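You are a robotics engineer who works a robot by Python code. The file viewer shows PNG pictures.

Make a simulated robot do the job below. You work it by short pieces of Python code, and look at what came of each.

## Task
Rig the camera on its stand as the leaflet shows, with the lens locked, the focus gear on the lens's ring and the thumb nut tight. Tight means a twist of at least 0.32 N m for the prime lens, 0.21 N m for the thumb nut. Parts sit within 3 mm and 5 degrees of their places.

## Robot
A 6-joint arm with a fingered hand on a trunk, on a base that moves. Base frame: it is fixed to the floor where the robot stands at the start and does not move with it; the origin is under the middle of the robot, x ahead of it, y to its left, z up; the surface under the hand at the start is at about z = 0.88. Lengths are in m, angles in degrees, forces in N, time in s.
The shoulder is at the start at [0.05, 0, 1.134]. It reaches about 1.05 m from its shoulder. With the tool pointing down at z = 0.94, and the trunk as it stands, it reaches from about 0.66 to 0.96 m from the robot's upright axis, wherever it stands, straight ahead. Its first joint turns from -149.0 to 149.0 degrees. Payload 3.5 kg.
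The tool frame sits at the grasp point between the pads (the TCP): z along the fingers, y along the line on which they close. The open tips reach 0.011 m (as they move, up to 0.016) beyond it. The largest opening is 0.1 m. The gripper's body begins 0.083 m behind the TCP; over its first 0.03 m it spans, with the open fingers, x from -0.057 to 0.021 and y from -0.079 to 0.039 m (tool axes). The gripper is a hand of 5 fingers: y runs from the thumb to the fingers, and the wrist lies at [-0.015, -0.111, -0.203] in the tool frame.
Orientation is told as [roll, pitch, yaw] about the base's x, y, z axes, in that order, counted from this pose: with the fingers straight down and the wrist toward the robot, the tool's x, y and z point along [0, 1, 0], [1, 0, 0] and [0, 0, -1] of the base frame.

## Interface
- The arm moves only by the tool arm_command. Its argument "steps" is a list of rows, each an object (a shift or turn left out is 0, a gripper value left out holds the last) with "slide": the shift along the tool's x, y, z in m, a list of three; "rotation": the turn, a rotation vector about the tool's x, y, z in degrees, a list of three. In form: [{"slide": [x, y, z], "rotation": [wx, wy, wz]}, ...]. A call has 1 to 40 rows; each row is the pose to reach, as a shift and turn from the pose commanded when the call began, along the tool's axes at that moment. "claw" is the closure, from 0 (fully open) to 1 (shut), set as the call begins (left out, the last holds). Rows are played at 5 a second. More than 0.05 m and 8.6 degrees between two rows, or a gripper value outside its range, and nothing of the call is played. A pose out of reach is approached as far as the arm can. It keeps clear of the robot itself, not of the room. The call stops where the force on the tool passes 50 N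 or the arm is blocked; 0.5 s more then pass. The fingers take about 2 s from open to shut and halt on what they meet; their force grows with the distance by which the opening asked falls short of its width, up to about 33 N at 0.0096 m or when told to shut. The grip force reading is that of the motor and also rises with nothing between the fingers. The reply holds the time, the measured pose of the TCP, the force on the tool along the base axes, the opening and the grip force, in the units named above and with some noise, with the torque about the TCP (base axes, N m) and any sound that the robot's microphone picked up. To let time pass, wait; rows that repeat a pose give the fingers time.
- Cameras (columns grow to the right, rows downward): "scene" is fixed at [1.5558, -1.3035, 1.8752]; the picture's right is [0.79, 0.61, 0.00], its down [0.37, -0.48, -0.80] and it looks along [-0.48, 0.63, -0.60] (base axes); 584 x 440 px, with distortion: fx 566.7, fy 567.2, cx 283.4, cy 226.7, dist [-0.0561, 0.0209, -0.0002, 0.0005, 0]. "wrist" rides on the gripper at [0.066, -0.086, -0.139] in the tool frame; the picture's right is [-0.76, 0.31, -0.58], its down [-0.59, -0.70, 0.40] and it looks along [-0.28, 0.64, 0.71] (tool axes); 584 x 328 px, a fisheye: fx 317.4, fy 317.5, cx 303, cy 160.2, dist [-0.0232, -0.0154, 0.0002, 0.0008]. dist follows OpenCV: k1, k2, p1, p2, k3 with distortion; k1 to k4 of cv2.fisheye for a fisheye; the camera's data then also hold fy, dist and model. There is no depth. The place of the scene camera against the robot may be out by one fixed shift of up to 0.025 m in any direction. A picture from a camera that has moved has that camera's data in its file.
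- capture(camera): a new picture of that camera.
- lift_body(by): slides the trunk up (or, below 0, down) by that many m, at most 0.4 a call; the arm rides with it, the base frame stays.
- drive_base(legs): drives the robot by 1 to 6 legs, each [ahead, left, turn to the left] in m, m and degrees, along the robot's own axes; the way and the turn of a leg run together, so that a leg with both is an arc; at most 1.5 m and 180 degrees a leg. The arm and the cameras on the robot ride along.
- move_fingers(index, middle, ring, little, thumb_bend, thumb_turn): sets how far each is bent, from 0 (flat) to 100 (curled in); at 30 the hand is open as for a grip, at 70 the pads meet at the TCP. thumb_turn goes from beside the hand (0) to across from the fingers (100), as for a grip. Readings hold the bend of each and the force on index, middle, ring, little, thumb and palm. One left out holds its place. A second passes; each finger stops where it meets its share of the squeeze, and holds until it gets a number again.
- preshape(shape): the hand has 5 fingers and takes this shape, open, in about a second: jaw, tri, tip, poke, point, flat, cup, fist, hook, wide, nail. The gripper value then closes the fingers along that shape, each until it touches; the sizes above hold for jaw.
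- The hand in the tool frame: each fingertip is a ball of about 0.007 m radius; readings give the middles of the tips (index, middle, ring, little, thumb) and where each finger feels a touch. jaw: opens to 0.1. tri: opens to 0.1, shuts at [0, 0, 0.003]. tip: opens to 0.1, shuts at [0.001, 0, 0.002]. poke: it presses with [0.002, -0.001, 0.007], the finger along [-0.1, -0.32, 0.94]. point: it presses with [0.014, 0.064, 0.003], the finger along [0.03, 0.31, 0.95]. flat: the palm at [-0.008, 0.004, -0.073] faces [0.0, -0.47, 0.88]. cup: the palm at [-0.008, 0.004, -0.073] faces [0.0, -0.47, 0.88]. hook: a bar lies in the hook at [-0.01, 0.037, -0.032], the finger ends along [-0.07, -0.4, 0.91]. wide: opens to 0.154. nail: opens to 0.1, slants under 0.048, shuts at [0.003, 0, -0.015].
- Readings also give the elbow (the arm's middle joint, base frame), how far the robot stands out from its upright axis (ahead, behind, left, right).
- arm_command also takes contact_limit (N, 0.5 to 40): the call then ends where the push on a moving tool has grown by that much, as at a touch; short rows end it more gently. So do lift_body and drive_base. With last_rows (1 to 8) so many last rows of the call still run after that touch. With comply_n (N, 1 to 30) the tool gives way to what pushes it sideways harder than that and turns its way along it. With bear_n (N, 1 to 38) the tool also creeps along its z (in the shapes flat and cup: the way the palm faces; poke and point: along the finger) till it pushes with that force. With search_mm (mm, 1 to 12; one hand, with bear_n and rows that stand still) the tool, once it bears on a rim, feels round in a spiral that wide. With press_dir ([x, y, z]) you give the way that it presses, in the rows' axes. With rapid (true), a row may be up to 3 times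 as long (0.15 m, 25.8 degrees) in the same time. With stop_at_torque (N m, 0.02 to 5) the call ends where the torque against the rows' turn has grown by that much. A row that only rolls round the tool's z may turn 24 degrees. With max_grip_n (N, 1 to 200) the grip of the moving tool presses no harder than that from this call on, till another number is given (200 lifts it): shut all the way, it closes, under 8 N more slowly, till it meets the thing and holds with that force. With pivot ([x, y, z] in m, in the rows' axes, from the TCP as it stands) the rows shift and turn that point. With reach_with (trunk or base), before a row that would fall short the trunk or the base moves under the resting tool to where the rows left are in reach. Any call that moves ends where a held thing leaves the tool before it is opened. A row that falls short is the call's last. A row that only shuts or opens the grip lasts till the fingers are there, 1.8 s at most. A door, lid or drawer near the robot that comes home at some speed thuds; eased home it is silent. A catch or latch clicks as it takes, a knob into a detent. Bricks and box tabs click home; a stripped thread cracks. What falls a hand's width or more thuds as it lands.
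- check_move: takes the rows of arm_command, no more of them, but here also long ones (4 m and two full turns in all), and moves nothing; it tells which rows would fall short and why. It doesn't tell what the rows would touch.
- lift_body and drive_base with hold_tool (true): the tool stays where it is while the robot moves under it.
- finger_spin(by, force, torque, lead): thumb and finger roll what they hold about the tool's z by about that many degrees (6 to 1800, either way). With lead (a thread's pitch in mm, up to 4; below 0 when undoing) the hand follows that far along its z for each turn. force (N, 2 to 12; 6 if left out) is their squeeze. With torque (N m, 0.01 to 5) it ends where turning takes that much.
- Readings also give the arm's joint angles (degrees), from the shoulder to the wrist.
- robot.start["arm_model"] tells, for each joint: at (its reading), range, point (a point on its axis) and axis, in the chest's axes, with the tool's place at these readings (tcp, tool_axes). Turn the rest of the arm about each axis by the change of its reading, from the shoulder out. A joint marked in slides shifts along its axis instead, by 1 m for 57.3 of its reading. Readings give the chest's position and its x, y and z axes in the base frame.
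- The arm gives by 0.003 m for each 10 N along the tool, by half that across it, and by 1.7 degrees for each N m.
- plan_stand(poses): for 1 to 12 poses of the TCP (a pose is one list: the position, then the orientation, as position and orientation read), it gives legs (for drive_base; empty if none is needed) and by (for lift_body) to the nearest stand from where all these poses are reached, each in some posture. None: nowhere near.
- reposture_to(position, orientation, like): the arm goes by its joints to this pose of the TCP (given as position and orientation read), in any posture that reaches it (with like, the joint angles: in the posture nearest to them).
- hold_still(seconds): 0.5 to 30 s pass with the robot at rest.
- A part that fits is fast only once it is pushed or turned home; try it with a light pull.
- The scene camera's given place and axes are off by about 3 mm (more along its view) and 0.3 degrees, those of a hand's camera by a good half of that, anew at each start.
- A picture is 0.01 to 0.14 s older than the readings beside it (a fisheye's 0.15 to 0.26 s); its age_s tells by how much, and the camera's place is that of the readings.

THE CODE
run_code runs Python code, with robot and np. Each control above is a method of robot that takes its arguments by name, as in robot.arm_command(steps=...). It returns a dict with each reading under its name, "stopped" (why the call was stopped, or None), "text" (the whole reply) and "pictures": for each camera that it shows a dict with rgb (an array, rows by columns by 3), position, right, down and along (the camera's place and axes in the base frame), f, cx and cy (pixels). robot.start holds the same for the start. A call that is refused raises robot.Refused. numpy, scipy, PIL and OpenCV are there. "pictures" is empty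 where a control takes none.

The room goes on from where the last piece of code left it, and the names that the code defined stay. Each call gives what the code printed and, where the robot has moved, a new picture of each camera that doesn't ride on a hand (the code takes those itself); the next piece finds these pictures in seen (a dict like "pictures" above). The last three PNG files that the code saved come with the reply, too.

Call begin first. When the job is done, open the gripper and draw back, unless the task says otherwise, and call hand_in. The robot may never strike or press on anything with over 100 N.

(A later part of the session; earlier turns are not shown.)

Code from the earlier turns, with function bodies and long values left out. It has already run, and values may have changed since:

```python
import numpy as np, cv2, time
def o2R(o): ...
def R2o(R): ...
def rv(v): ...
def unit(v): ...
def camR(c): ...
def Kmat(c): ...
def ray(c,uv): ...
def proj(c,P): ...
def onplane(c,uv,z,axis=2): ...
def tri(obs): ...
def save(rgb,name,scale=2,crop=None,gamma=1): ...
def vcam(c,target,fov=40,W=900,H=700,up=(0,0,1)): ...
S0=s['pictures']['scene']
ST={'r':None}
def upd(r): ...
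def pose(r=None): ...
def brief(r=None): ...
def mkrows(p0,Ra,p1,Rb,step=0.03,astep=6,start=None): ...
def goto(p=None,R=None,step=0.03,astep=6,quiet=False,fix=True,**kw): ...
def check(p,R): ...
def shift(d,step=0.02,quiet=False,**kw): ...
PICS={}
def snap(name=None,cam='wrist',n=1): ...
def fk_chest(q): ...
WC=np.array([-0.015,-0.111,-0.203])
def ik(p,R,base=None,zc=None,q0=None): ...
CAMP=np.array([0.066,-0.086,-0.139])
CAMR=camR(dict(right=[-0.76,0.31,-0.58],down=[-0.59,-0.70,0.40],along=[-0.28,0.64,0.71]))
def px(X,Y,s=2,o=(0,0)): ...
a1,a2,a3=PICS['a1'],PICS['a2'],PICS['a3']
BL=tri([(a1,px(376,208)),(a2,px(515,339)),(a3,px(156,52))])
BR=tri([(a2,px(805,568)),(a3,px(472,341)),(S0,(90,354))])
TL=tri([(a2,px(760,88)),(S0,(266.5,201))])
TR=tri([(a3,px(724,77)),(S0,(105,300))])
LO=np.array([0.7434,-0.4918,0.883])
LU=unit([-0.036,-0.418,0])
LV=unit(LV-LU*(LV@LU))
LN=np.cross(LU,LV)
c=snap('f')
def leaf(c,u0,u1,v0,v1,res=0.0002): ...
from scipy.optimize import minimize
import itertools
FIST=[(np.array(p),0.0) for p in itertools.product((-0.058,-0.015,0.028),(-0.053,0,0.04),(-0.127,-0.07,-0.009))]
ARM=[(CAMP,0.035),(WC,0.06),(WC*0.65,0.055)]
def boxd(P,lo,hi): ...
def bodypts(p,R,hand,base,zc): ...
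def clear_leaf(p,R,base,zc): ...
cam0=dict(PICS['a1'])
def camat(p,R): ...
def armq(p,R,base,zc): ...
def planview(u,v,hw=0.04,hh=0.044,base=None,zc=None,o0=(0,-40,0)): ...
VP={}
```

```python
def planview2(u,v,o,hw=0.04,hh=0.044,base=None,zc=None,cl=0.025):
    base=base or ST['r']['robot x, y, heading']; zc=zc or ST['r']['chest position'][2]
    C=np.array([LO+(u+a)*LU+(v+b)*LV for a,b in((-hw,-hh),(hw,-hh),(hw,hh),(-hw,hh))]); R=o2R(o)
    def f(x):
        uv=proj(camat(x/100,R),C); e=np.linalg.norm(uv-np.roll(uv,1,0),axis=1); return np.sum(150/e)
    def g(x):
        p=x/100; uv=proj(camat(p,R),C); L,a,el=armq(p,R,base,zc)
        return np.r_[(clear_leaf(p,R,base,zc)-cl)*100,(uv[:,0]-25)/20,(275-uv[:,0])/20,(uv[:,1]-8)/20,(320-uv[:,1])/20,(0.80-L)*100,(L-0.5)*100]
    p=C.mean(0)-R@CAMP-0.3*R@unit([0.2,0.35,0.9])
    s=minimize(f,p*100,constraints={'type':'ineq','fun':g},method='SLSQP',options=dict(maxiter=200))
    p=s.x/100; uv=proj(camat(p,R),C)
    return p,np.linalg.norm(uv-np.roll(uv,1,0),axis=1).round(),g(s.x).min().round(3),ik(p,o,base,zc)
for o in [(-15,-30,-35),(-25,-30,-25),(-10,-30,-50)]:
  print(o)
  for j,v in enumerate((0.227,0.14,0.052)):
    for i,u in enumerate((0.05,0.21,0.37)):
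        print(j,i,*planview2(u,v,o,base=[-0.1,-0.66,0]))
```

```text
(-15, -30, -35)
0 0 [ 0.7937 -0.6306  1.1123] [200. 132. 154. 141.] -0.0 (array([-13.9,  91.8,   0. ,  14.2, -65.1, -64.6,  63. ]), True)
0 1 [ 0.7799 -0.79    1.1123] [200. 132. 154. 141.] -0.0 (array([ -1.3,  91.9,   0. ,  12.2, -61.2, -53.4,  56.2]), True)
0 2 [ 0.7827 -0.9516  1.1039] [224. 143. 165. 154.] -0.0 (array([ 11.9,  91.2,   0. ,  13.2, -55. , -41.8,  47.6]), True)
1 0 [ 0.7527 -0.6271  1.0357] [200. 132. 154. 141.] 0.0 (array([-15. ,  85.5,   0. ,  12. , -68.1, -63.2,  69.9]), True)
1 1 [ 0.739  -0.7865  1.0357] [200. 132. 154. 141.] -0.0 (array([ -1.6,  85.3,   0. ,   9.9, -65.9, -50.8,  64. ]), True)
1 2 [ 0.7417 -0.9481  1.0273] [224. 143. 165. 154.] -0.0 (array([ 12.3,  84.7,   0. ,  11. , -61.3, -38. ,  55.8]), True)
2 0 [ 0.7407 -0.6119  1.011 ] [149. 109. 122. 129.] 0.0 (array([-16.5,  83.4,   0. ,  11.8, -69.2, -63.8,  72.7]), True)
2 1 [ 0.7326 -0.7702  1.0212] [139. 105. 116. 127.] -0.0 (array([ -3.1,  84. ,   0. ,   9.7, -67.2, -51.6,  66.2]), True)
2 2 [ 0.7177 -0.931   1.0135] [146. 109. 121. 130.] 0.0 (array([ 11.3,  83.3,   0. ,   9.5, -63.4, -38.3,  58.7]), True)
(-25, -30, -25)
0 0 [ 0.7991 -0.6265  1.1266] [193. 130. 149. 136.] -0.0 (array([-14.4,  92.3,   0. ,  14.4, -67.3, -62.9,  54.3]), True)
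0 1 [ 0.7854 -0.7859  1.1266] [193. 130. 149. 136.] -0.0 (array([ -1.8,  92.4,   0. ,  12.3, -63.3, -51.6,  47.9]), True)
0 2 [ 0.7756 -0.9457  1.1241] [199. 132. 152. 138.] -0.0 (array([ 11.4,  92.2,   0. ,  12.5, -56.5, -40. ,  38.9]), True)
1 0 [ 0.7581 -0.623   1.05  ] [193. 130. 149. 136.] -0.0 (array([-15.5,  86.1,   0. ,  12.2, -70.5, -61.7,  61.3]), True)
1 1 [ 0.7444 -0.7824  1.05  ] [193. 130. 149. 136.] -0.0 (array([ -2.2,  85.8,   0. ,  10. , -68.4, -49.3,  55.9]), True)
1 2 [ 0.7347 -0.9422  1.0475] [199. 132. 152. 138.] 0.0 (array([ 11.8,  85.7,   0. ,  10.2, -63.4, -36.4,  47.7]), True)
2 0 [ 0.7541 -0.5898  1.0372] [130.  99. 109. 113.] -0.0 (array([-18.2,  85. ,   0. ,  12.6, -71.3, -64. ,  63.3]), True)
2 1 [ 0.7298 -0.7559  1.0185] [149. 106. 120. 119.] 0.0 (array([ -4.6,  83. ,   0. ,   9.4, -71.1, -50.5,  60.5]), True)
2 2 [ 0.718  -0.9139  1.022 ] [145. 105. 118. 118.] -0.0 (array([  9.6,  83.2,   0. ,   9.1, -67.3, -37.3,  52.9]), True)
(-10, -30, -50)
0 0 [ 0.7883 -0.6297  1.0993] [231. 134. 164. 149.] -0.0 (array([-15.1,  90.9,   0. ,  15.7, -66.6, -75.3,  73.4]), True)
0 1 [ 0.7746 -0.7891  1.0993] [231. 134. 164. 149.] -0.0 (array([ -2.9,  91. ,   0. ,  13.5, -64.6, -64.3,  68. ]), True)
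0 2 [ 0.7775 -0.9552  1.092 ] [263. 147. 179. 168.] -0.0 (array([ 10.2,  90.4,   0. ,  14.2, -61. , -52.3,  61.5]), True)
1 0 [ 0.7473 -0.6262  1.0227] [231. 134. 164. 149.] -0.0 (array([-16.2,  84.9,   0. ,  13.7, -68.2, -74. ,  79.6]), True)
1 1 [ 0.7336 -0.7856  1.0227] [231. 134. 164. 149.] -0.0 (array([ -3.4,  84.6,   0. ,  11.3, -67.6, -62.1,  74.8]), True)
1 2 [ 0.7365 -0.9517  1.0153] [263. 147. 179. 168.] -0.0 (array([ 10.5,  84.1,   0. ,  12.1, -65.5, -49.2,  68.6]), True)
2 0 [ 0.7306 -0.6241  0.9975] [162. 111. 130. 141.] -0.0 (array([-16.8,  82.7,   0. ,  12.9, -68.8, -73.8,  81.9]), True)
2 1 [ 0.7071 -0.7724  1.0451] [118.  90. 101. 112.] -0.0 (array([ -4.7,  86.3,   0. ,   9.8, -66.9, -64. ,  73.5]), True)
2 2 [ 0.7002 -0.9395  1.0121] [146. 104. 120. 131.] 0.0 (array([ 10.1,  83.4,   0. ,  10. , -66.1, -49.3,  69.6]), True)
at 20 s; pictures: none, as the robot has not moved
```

```python
t0=time.time()
OV=(-15,-30,-35)
goto([0.5,-0.72,1.22],[0,0,0],quiet=True)
goto([0.55,-0.68,1.2],OV)
upd(robot.drive_base(legs=[[0.15,0,0]])); brief(); print(ST['r']['robot x, y, heading'])
US=(0.05,0.13,0.21,0.29,0.37); VS=(0.227,0.14,0.052)
def seepanel(j,i,du=0,dv=0,tag=''):
    p,e,g,q=planview2(US[i]+du,VS[j]+dv,OV,cl=0.028)
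    assert g>-0.05
    r=goto(p,OV,contact_limit=5,quiet=True)
    if r['stopped']: brief(); raise Exception('stop')
    upd(robot.hold_still(seconds=0.5))
    return snap(f'L{j}{i}{tag}',n=6)
c=seepanel(0,0)
save(c['rgb'],'w1.png'); save(leaf(c,0,0.1,0.175,0.28,0.00012),'l.png',1)
print(time.time()-t0)
```

```text
t 24.9 p [0.5508, -0.6793, 1.1965] o [-15.1, -30.3, -34.8] F [0.9, -0.2, -0.4] T [0.02, -0.04, 0.01] w 0.0 ff 0.0 stop: None
    {"joints allow a turn about the tool's z of": [80.0, -130.0]}
t 26.4 p [0.6962, -0.6807, 1.1991] o [-15.0, -30.4, -35.1] F [0.6, 0.0, 0.9] T [0.0, 0.03, -0.01] w 0.0 ff 0.1 stop: None
[-0.1029, -0.659, -0.2]
30.00179123878479
at 34 s; pictures: scene, w1.png, l.png
```

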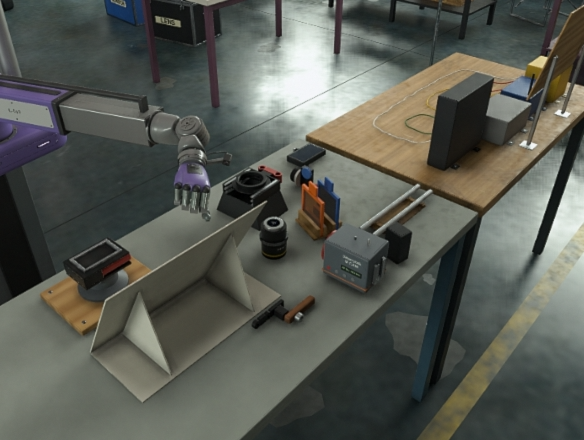

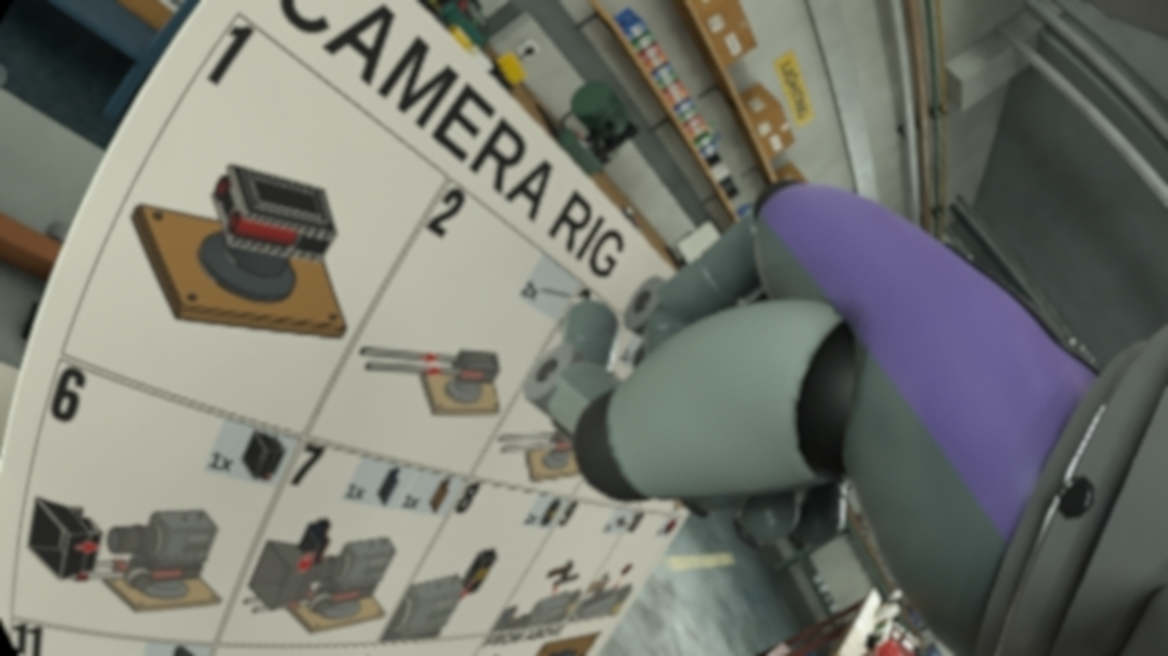

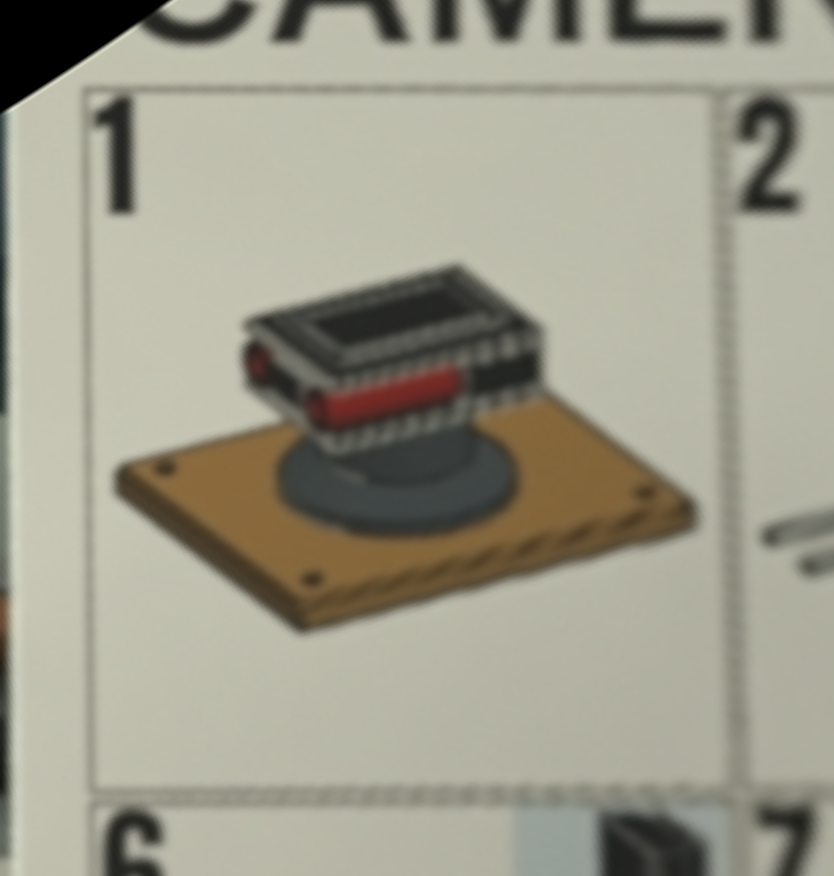

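```python
def pan(j,i,tag='',res=0.00012,m=0.004): return leaf(PICS[f'L{j}{i}{tag}'],US[i]-0.04-m,US[i]+0.04+m,VS[j]-0.044-m,VS[j]+0.044+m,res)
def sharp(a,s=6,k=1.0):
    a=a.astype(np.float32); b=cv2.GaussianBlur(a,(0,0),s); return np.clip(a+k*(a-b),0,255).astype(np.uint8)
def hcat(L):
    h=min(x.shape[0] for x in L); return np.hstack([x[:h] for x in L])
for i in range(1,5): seepanel(0,i)
save(hcat([sharp(pan(0,1)),sharp(pan(0,2))]),'l1.png',1,gamma=0.8)
save(hcat([sharp(pan(0,3)),sharp(pan(0,4))]),'l2.png',1,gamma=0.8)
```

```text
at 51 s; pictures: scene, l1.png, l2.png
```

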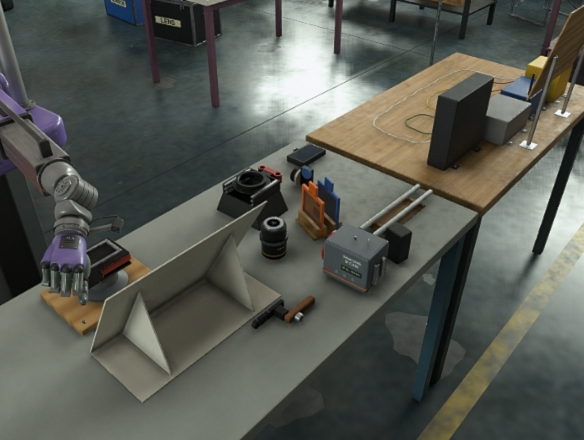

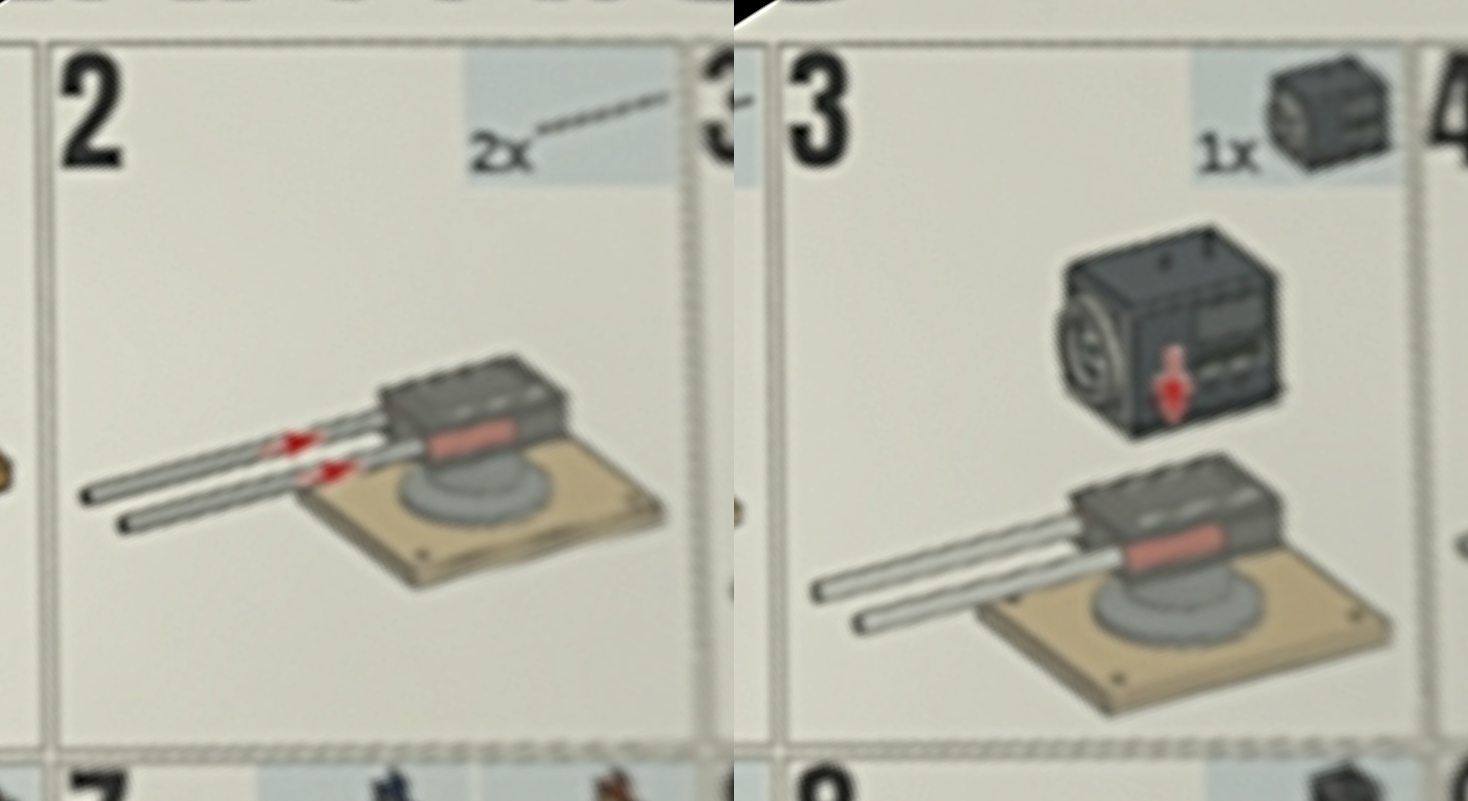

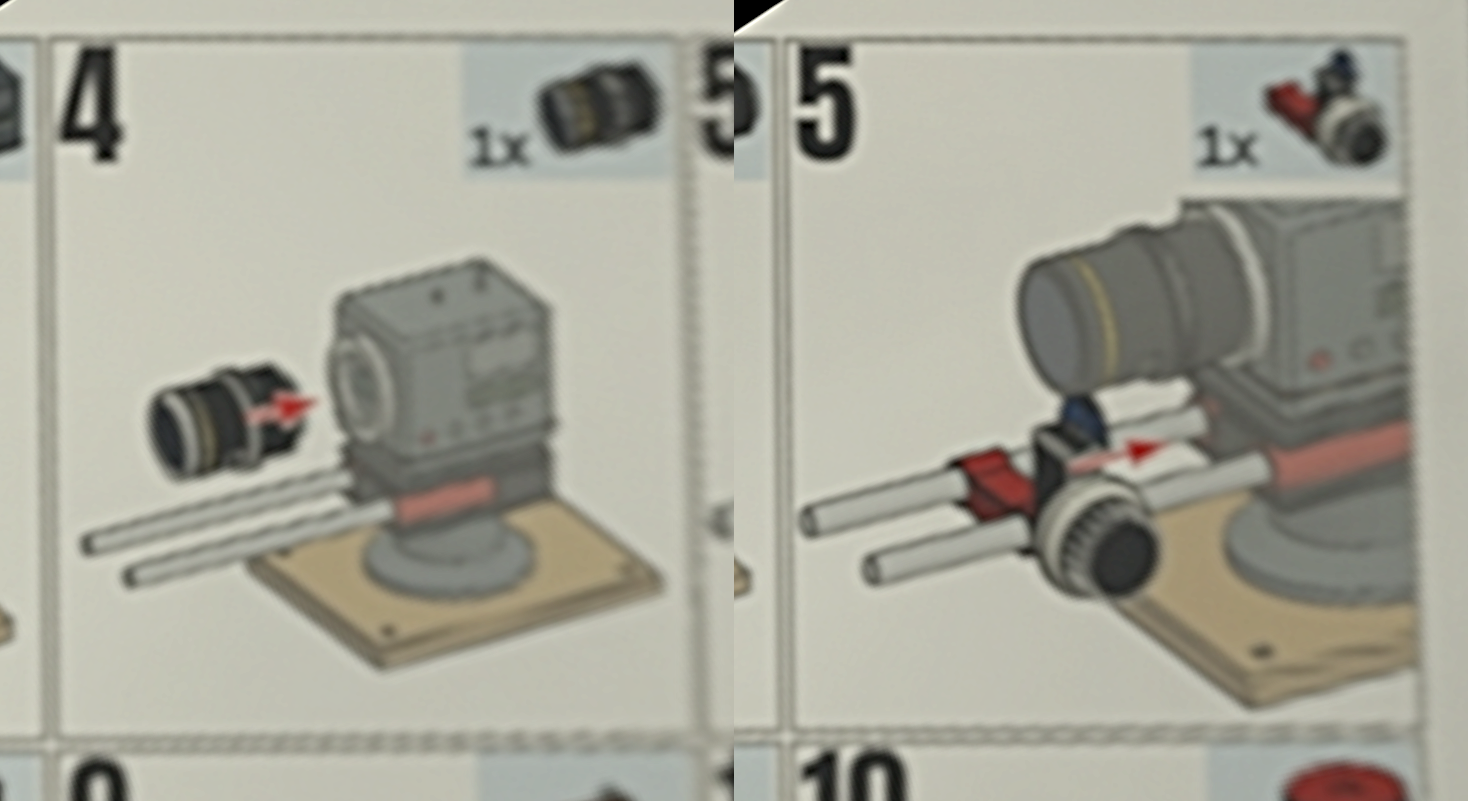

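```python
for i in range(4,-1,-1): seepanel(1,i)
save(hcat([sharp(pan(1,0)),sharp(pan(1,1))]),'l1.png',1,gamma=0.8)
save(hcat([sharp(pan(1,2)),sharp(pan(1,3))]),'l2.png',1,gamma=0.8)
save(hcat([sharp(pan(1,4))]),'l3.png',1,gamma=0.8)
```

```text
at 73 s; pictures: scene, l1.png, l2.png, l3.png
```

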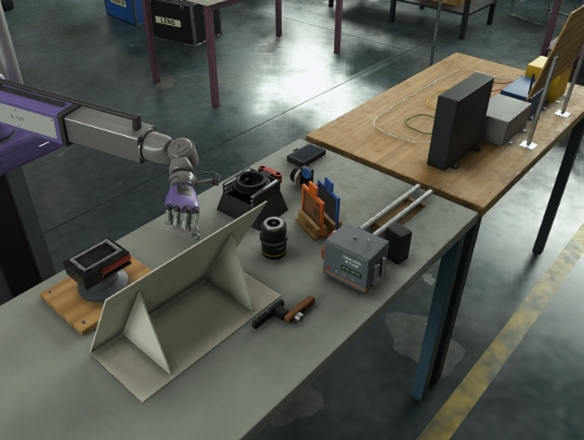

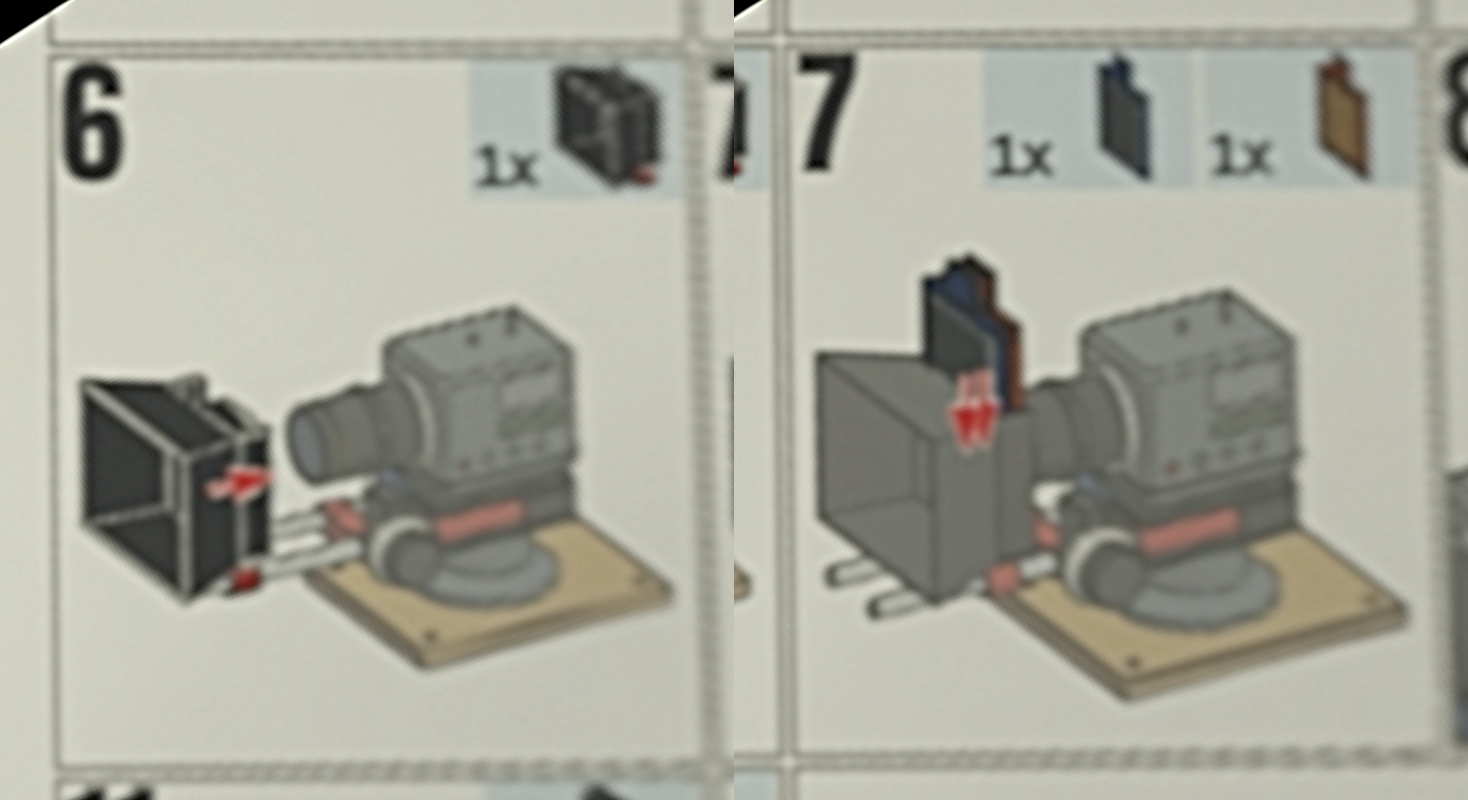

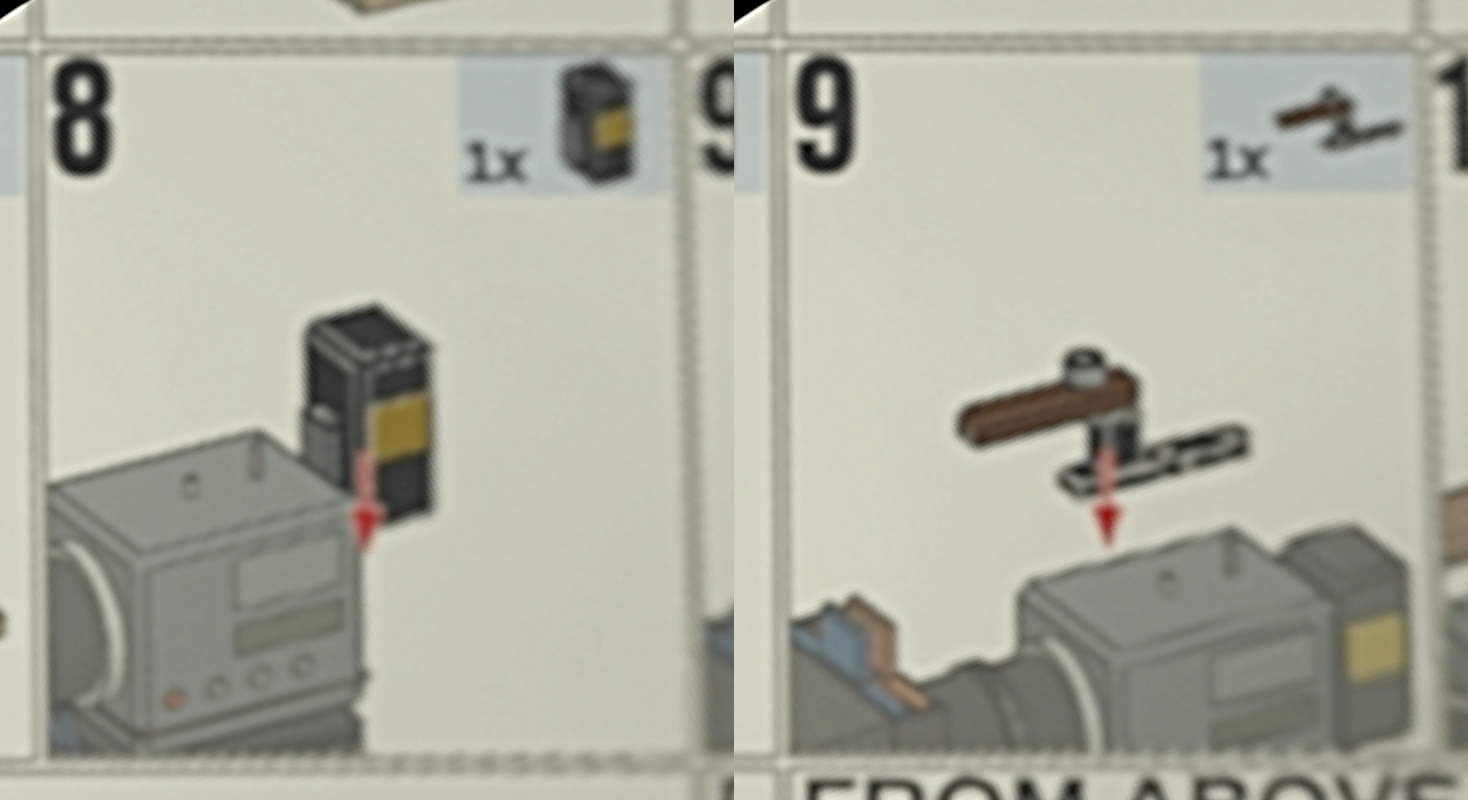

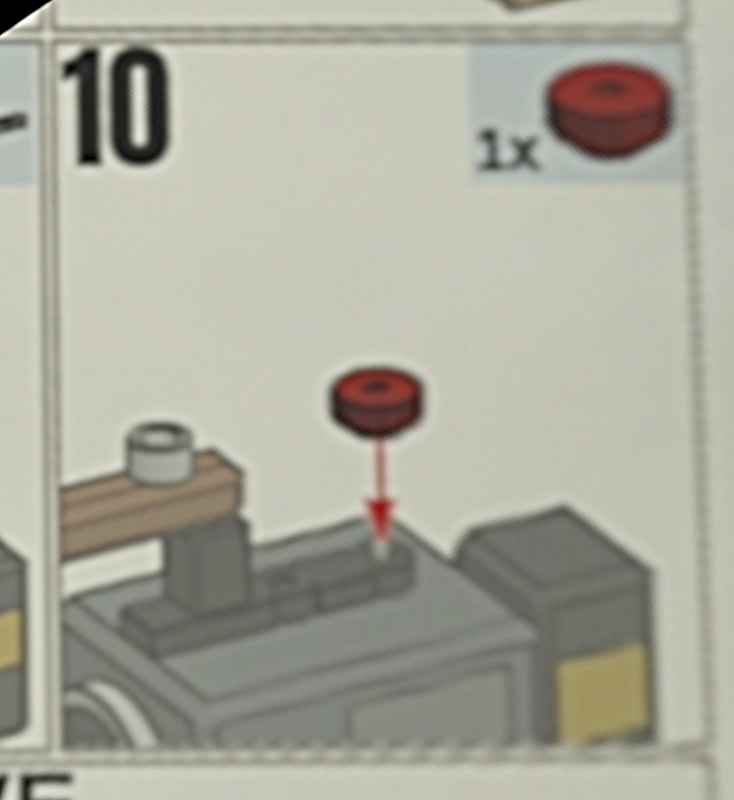

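```python
seepanel(2,0); seepanel(2,1,du=0.04); seepanel(2,3,du=0.01); seepanel(2,4,du=-0.01)
save(hcat([sharp(pan(2,0)),sharp(leaf(PICS['L21'],0.12,0.22,0.004,0.1,0.00012))]),'l1.png',1,gamma=0.7)
save(sharp(leaf(PICS['L23'],0.245,0.41,0.004,0.1,0.00012)),'l2.png',1,gamma=0.6)
save(sharp(leaf(PICS['L24'],0.245,0.41,0.004,0.1,0.00012)),'l3.png',1,gamma=0.6)
```

```text
at 91 s; pictures: scene, l1.png, l2.png, l3.png
```

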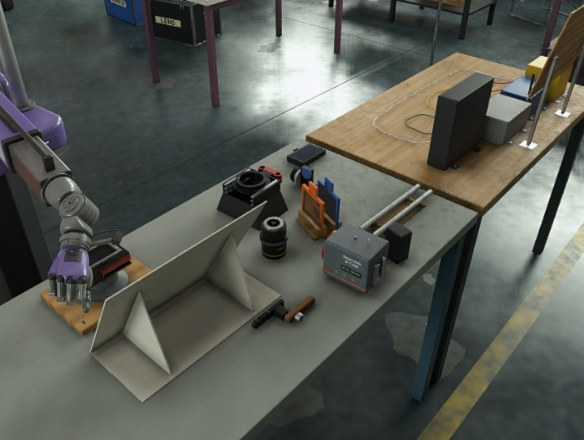

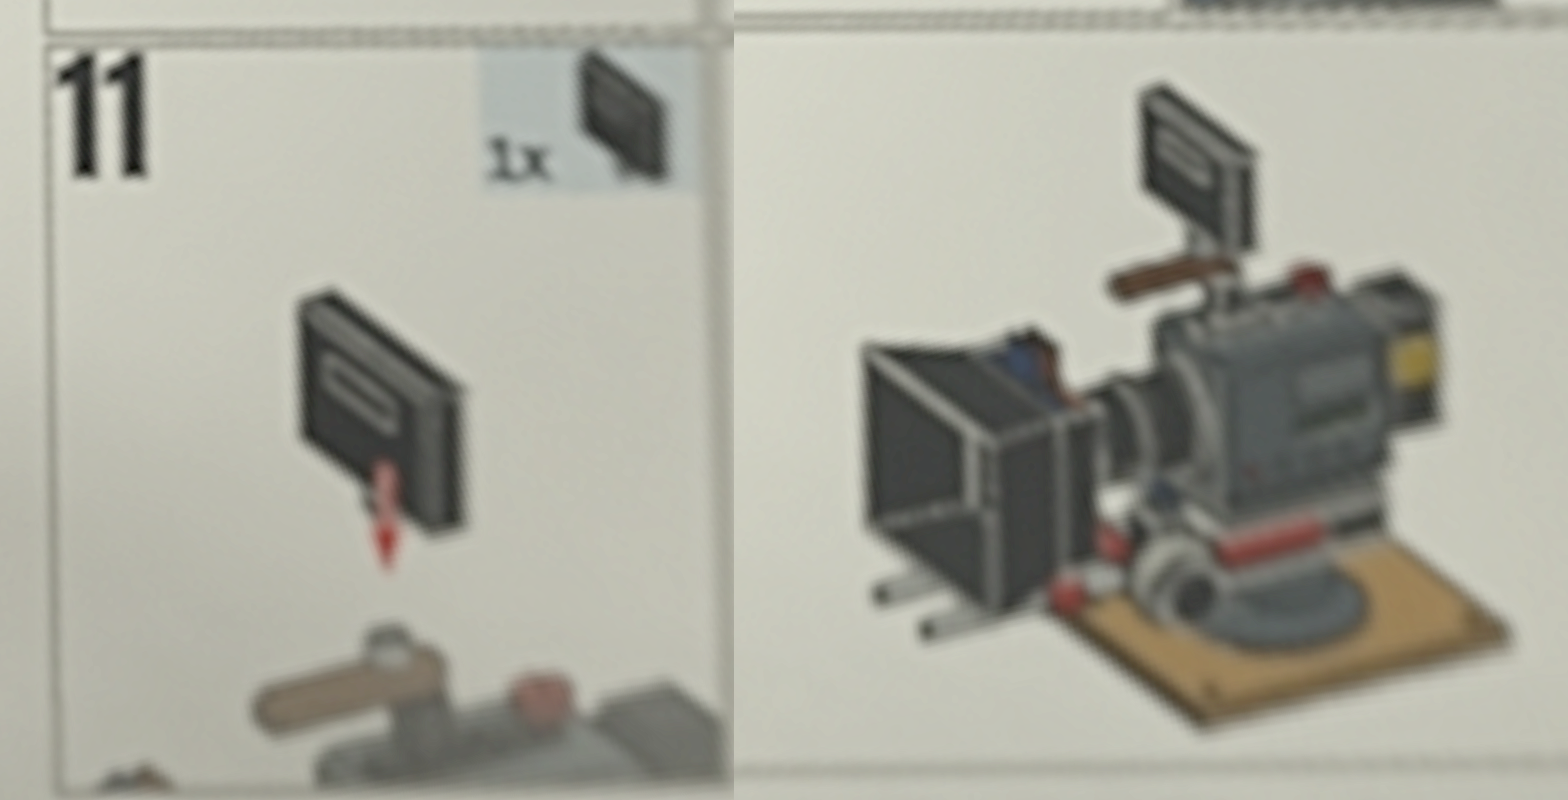

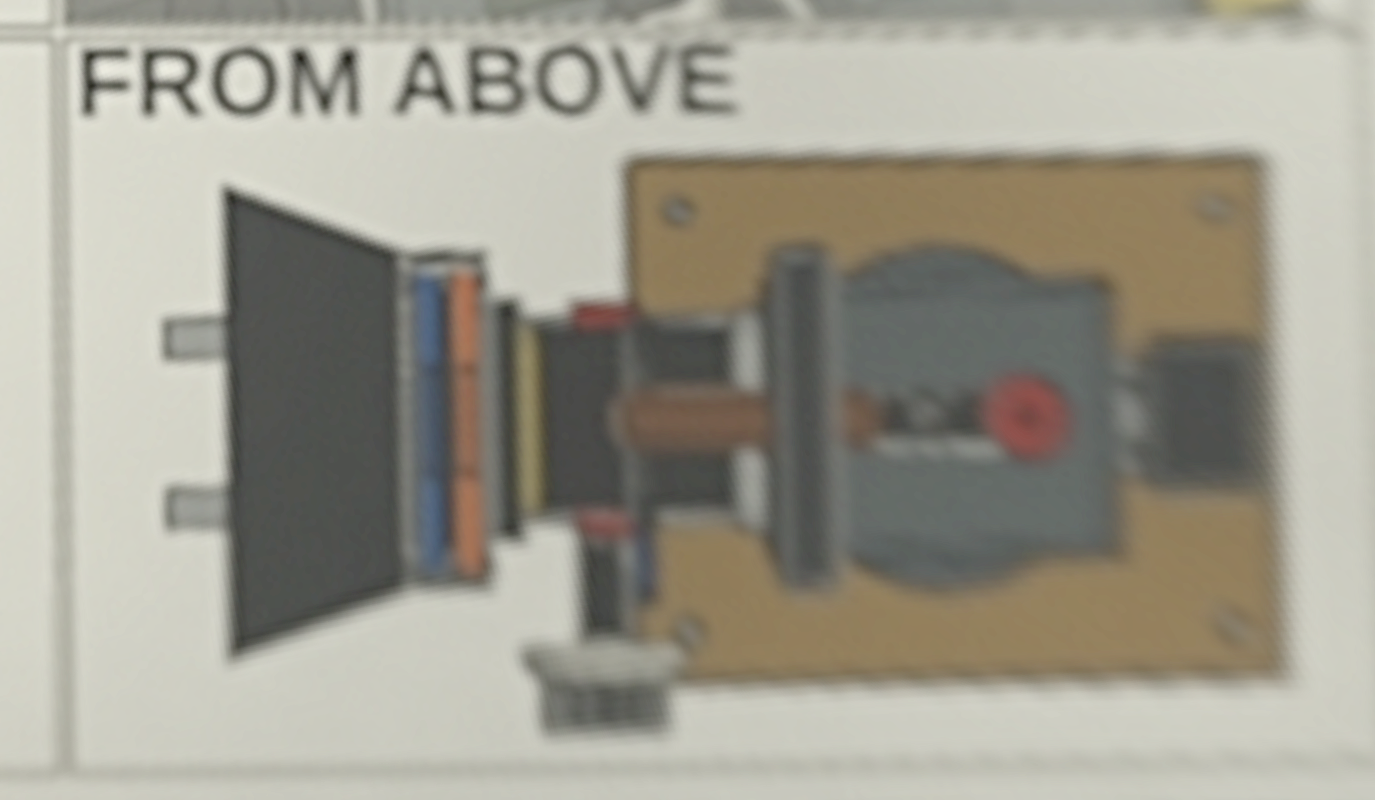

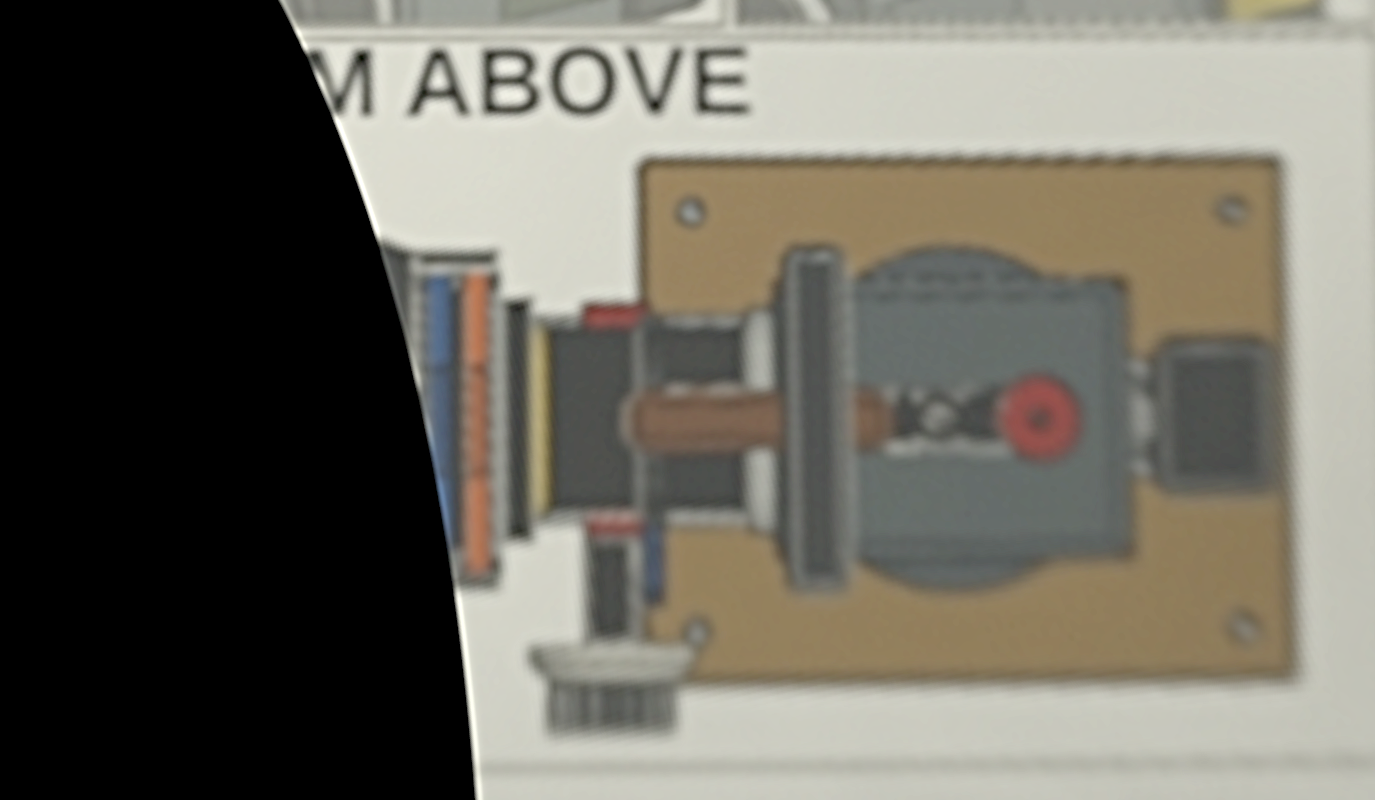

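```python
import pickle
goto([0.70,-0.90,1.12],OV,contact_limit=5)
goto([0.68,-0.80,1.15],OV)
for i in range(6):
    r=upd(robot.hold_still(seconds=0.5)); c=snap()
    p,R=pose()
    print(r['position'],r['orientation'],r['robot x, y, heading'],r['chest position'],r['contact_force'],r['torque'],c['position'],c['along'],R.T@(c['position']-p))
r=robot.capture(camera='wrist'); print(r.keys()); print(r['text'])
```

```text
t 95.3 p [0.7015, -0.8999, 1.1177] o [-14.9, -29.6, -35.0] F [0.2, -0.6, 1.1] T [-0.01, 0.02, 0.02] w 0.0 ff 0.0 stop: None
    {"joints allow a turn about the tool's z of": [120.0, -170.0]}
t 96.7 p [0.6823, -0.8023, 1.1515] o [-15.1, -30.1, -34.9] F [0.9, -0.7, -0.7] T [0.01, 0.0, -0.02] w 0.0 ff 0.1 stop: None
    {"joints allow a turn about the tool's z of": [110.0, -180.0]}
[0.6824, -0.8024, 1.1515] [-15.1, -30.1, -34.9] [-0.1031, -0.659, -0.2] [-0.1025, -0.6599, 1.2067] [0.6, 0.0, -0.5] [0.01, 0.0, 0.01] [ 0.6309 -0.6445  1.2088] [ 0.4448 -0.8713 -0.2071] [ 0.0663 -0.086  -0.1381]
[0.6824, -0.8025, 1.1515] [-15.1, -30.1, -34.9] [-0.1031, -0.659, -0.2] [-0.1025, -0.6599, 1.2067] [-0.1, -0.5, -0.6] [0.02, 0.01, 0.02] [ 0.6309 -0.6445  1.2088] [ 0.4449 -0.8713 -0.2071] [ 0.0664 -0.086  -0.1382]
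[0.6824, -0.8025, 1.1515] [-15.1, -30.1, -34.9] [-0.1031, -0.659, -0.2] [-0.1025, -0.6599, 1.2067] [-0.7, 0.3, 0.2] [0.01, 0.02, 0.03] [ 0.6309 -0.6445  1.2088] [ 0.4448 -0.8713 -0.2071] [ 0.0664 -0.086  -0.1382]
[0.6824, -0.8025, 1.1515] [-15.1, -30.1, -34.9] [-0.1031, -0.659, -0.2] [-0.1025, -0.6599, 1.2067] [-0.1, 0.5, 0.1] [0.0, -0.03, 0.04] [ 0.6309 -0.6445  1.2088] [ 0.4448 -0.8713 -0.2071] [ 0.0664 -0.086  -0.1382]
[0.6824, -0.8025, 1.1515] [-15.1, -30.1, -34.9] [-0.1031, -0.659, -0.2] [-0.1025, -0.66, 1.2067] [0.0, 0.4, -0.2] [-0.02, 0.01, 0.0] [ 0.6309 -0.6445  1.2088] [ 0.4448 -0.8713 -0.2071] [ 0.0664 -0.086  -0.1382]
[0.6824, -0.8025, 1.1515] [-15.1, -30.1, -34.9] [-0.1031, -0.659, -0.2] [-0.1025, -0.6599, 1.2067] [-0.4, -0.1, 0.4] [0.02, 0.02, 0.03] [ 0.6309 -0.6445  1.2088] [ 0.4448 -0.8713 -0.2071] [ 0.0664 -0.086  -0.1382]
dict_keys(['stopped', 'text', 'taken', 'pictures'])
taken
at 100 s; pictures: scene
```

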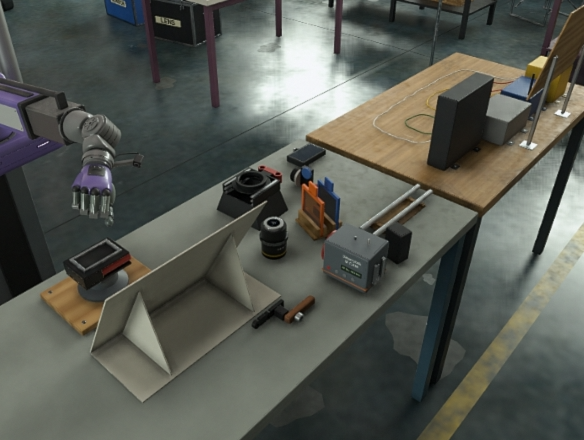

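```python
def aim(T,o,dist,uv=(190,130)):
    R=o2R(o); c=camat(np.zeros(3),R); d=ray(c,uv); return np.array(T)-d*dist-R@CAMP
T=LO+0.21*LU+0.15*LV
base=ST['r']['robot x, y, heading']; zc=ST['r']['chest position'][2]
cands=[((-15,-30,-35),0.30),((0,-10,-60),0.33),((20,-20,-60),0.33),((10,-10,-20),0.33),((0,0,20),0.36),((-30,-10,20),0.33),((-30,-10,60),0.33),((-50,-20,20),0.30),((-50,-20,-20),0.3),((-20,-10,-80),0.33),((20,-35,-20),0.3)]
CP=[]
for o,d in cands:
    p=aim(T,o,d); cl=clear_leaf(p,o2R(o),base,zc).min(); q=ik(p,o)
    print(o,p,cl.round(3),q); CP.append((p,o))
```

```text
(-15, -30, -35) [ 0.6565 -0.6729  1.0848] 0.062 (array([-13.2,  89.5,   0. ,   6.1, -65.9, -62.8,  64.9]), True)
(0, -10, -60) [ 0.6626 -0.6458  1.1305] 0.127 (array([-12.1,  99.1,   0. ,   9.9, -44.5, -83.3,  70.8]), True)
(20, -20, -60) [ 0.6245 -0.6615  1.073 ] 0.039 (array([-11.3,  90.2,   0. ,   3. , -54. , -58.5,  90.8]), True)
(10, -10, -20) [ 0.6497 -0.7676  1.114 ] 0.094 (array([ 10.5,  98.3,   0. ,   5. ,   1.4, -50.4,  11.4]), True)
(0, 0, 20) [ 0.7179 -0.8277  1.1744] 0.085 (array([ 17.8, 103.5,   0. ,  14.2,  22.6, -74.1, -38.5]), True)
(-30, -10, 20) [ 0.6817 -0.7555  1.1546] 0.129 (array([  5.8, 100.7,   0. ,   6.1,  -3.8, -46. , -32.6]), True)
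(-30, -10, 60) [ 0.7395 -0.8177  1.1546] 0.08 (array([  19.8,   99. ,    0. ,   12.4, -135.9,   65.1,   85.5]), True)
(-50, -20, 20) [ 0.6708 -0.7203  1.1134] 0.071 (array([ -2.9,  90.1,   0. ,   3. , -52.5, -27.3,   7.1]), True)
(-50, -20, -20) [ 0.6916 -0.6367  1.1134] 0.075 (array([-18.3,  90.1,   0. ,  11.8, -73.6, -78.2,  37.9]), True)
(-20, -10, -80) [ 0.7413 -0.5915  1.1511] 0.079 (array([ -15.2,   97.8,    0. ,   21.9,  -50.1, -114.7,   74.7]), False)
(20, -35, -20) [ 0.6539 -0.7784  1.0296] -0.02 (array([ 14.4,  80.1,   0. ,   2.2,  60.8, -12.2, -46.5]), True)
at 100 s; pictures: none, as the robot has not moved
```

```python
for k in (0,1,2,3,4,5,8):
    p,o=CP[k]
    if k==2: p=p+[0,0,0.02]
    r=goto(p,o,quiet=True); 
    if r['stopped']: brief(); break
    upd(robot.hold_still(seconds=0.5)); snap(f'C{k}',n=3); print(k,ST['r']['position'],ST['r']['orientation'],ST['r']['joint angles'])
goto([0.68,-0.72,1.17],[-15,-15,-15])
save(np.vstack([hcat([PICS[f'C{k}']['rgb'] for k in ks]) for ks in((0,1),(2,3),(4,5),(8,8))]),'w1.png',1)
```

```text
0 [0.6544, -0.672, 1.0838] [-15.1, -30.1, -34.9] [-13.1, 89.5, 0.0, 5.9, -66.2, -62.9, 65.2]
1 [0.6629, -0.6467, 1.1299] [0.0, -10.3, -60.1] [-11.9, 99.2, 0.0, 9.8, -44.7, -83.3, 71.0]
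2 [0.6265, -0.6612, 1.0926] [20.2, -19.8, -60.1] [-11.0, 92.4, 0.0, 2.9, -52.8, -59.6, 88.9]
3 [0.6463, -0.7659, 1.1151] [10.1, -10.2, -19.6] [10.9, 98.4, 0.0, 4.7, 1.8, -50.3, 10.8]
4 [0.7185, -0.8284, 1.1725] [0.4, 0.2, 19.7] [18.3, 103.5, 0.0, 14.1, 22.7, -74.3, -38.2]
5 [0.6813, -0.7546, 1.1549] [-30.5, -9.9, 20.2] [6.0, 100.7, 0.0, 5.9, -3.9, -45.9, -32.8]
8 [0.6926, -0.637, 1.1145] [-50.0, -19.7, -20.2] [-17.8, 90.4, 0.0, 11.7, -73.2, -78.3, 37.5]
t 119.0 p [0.679, -0.7195, 1.1691] o [-15.0, -15.2, -14.9] F [0.2, 0.1, -0.1] T [-0.01, -0.03, -0.01] w 0.0 ff 0.0 stop: None
    {"joints allow a turn about the tool's z of": [110.0, -100.0]}
at 119 s; pictures: scene, w1.png
```

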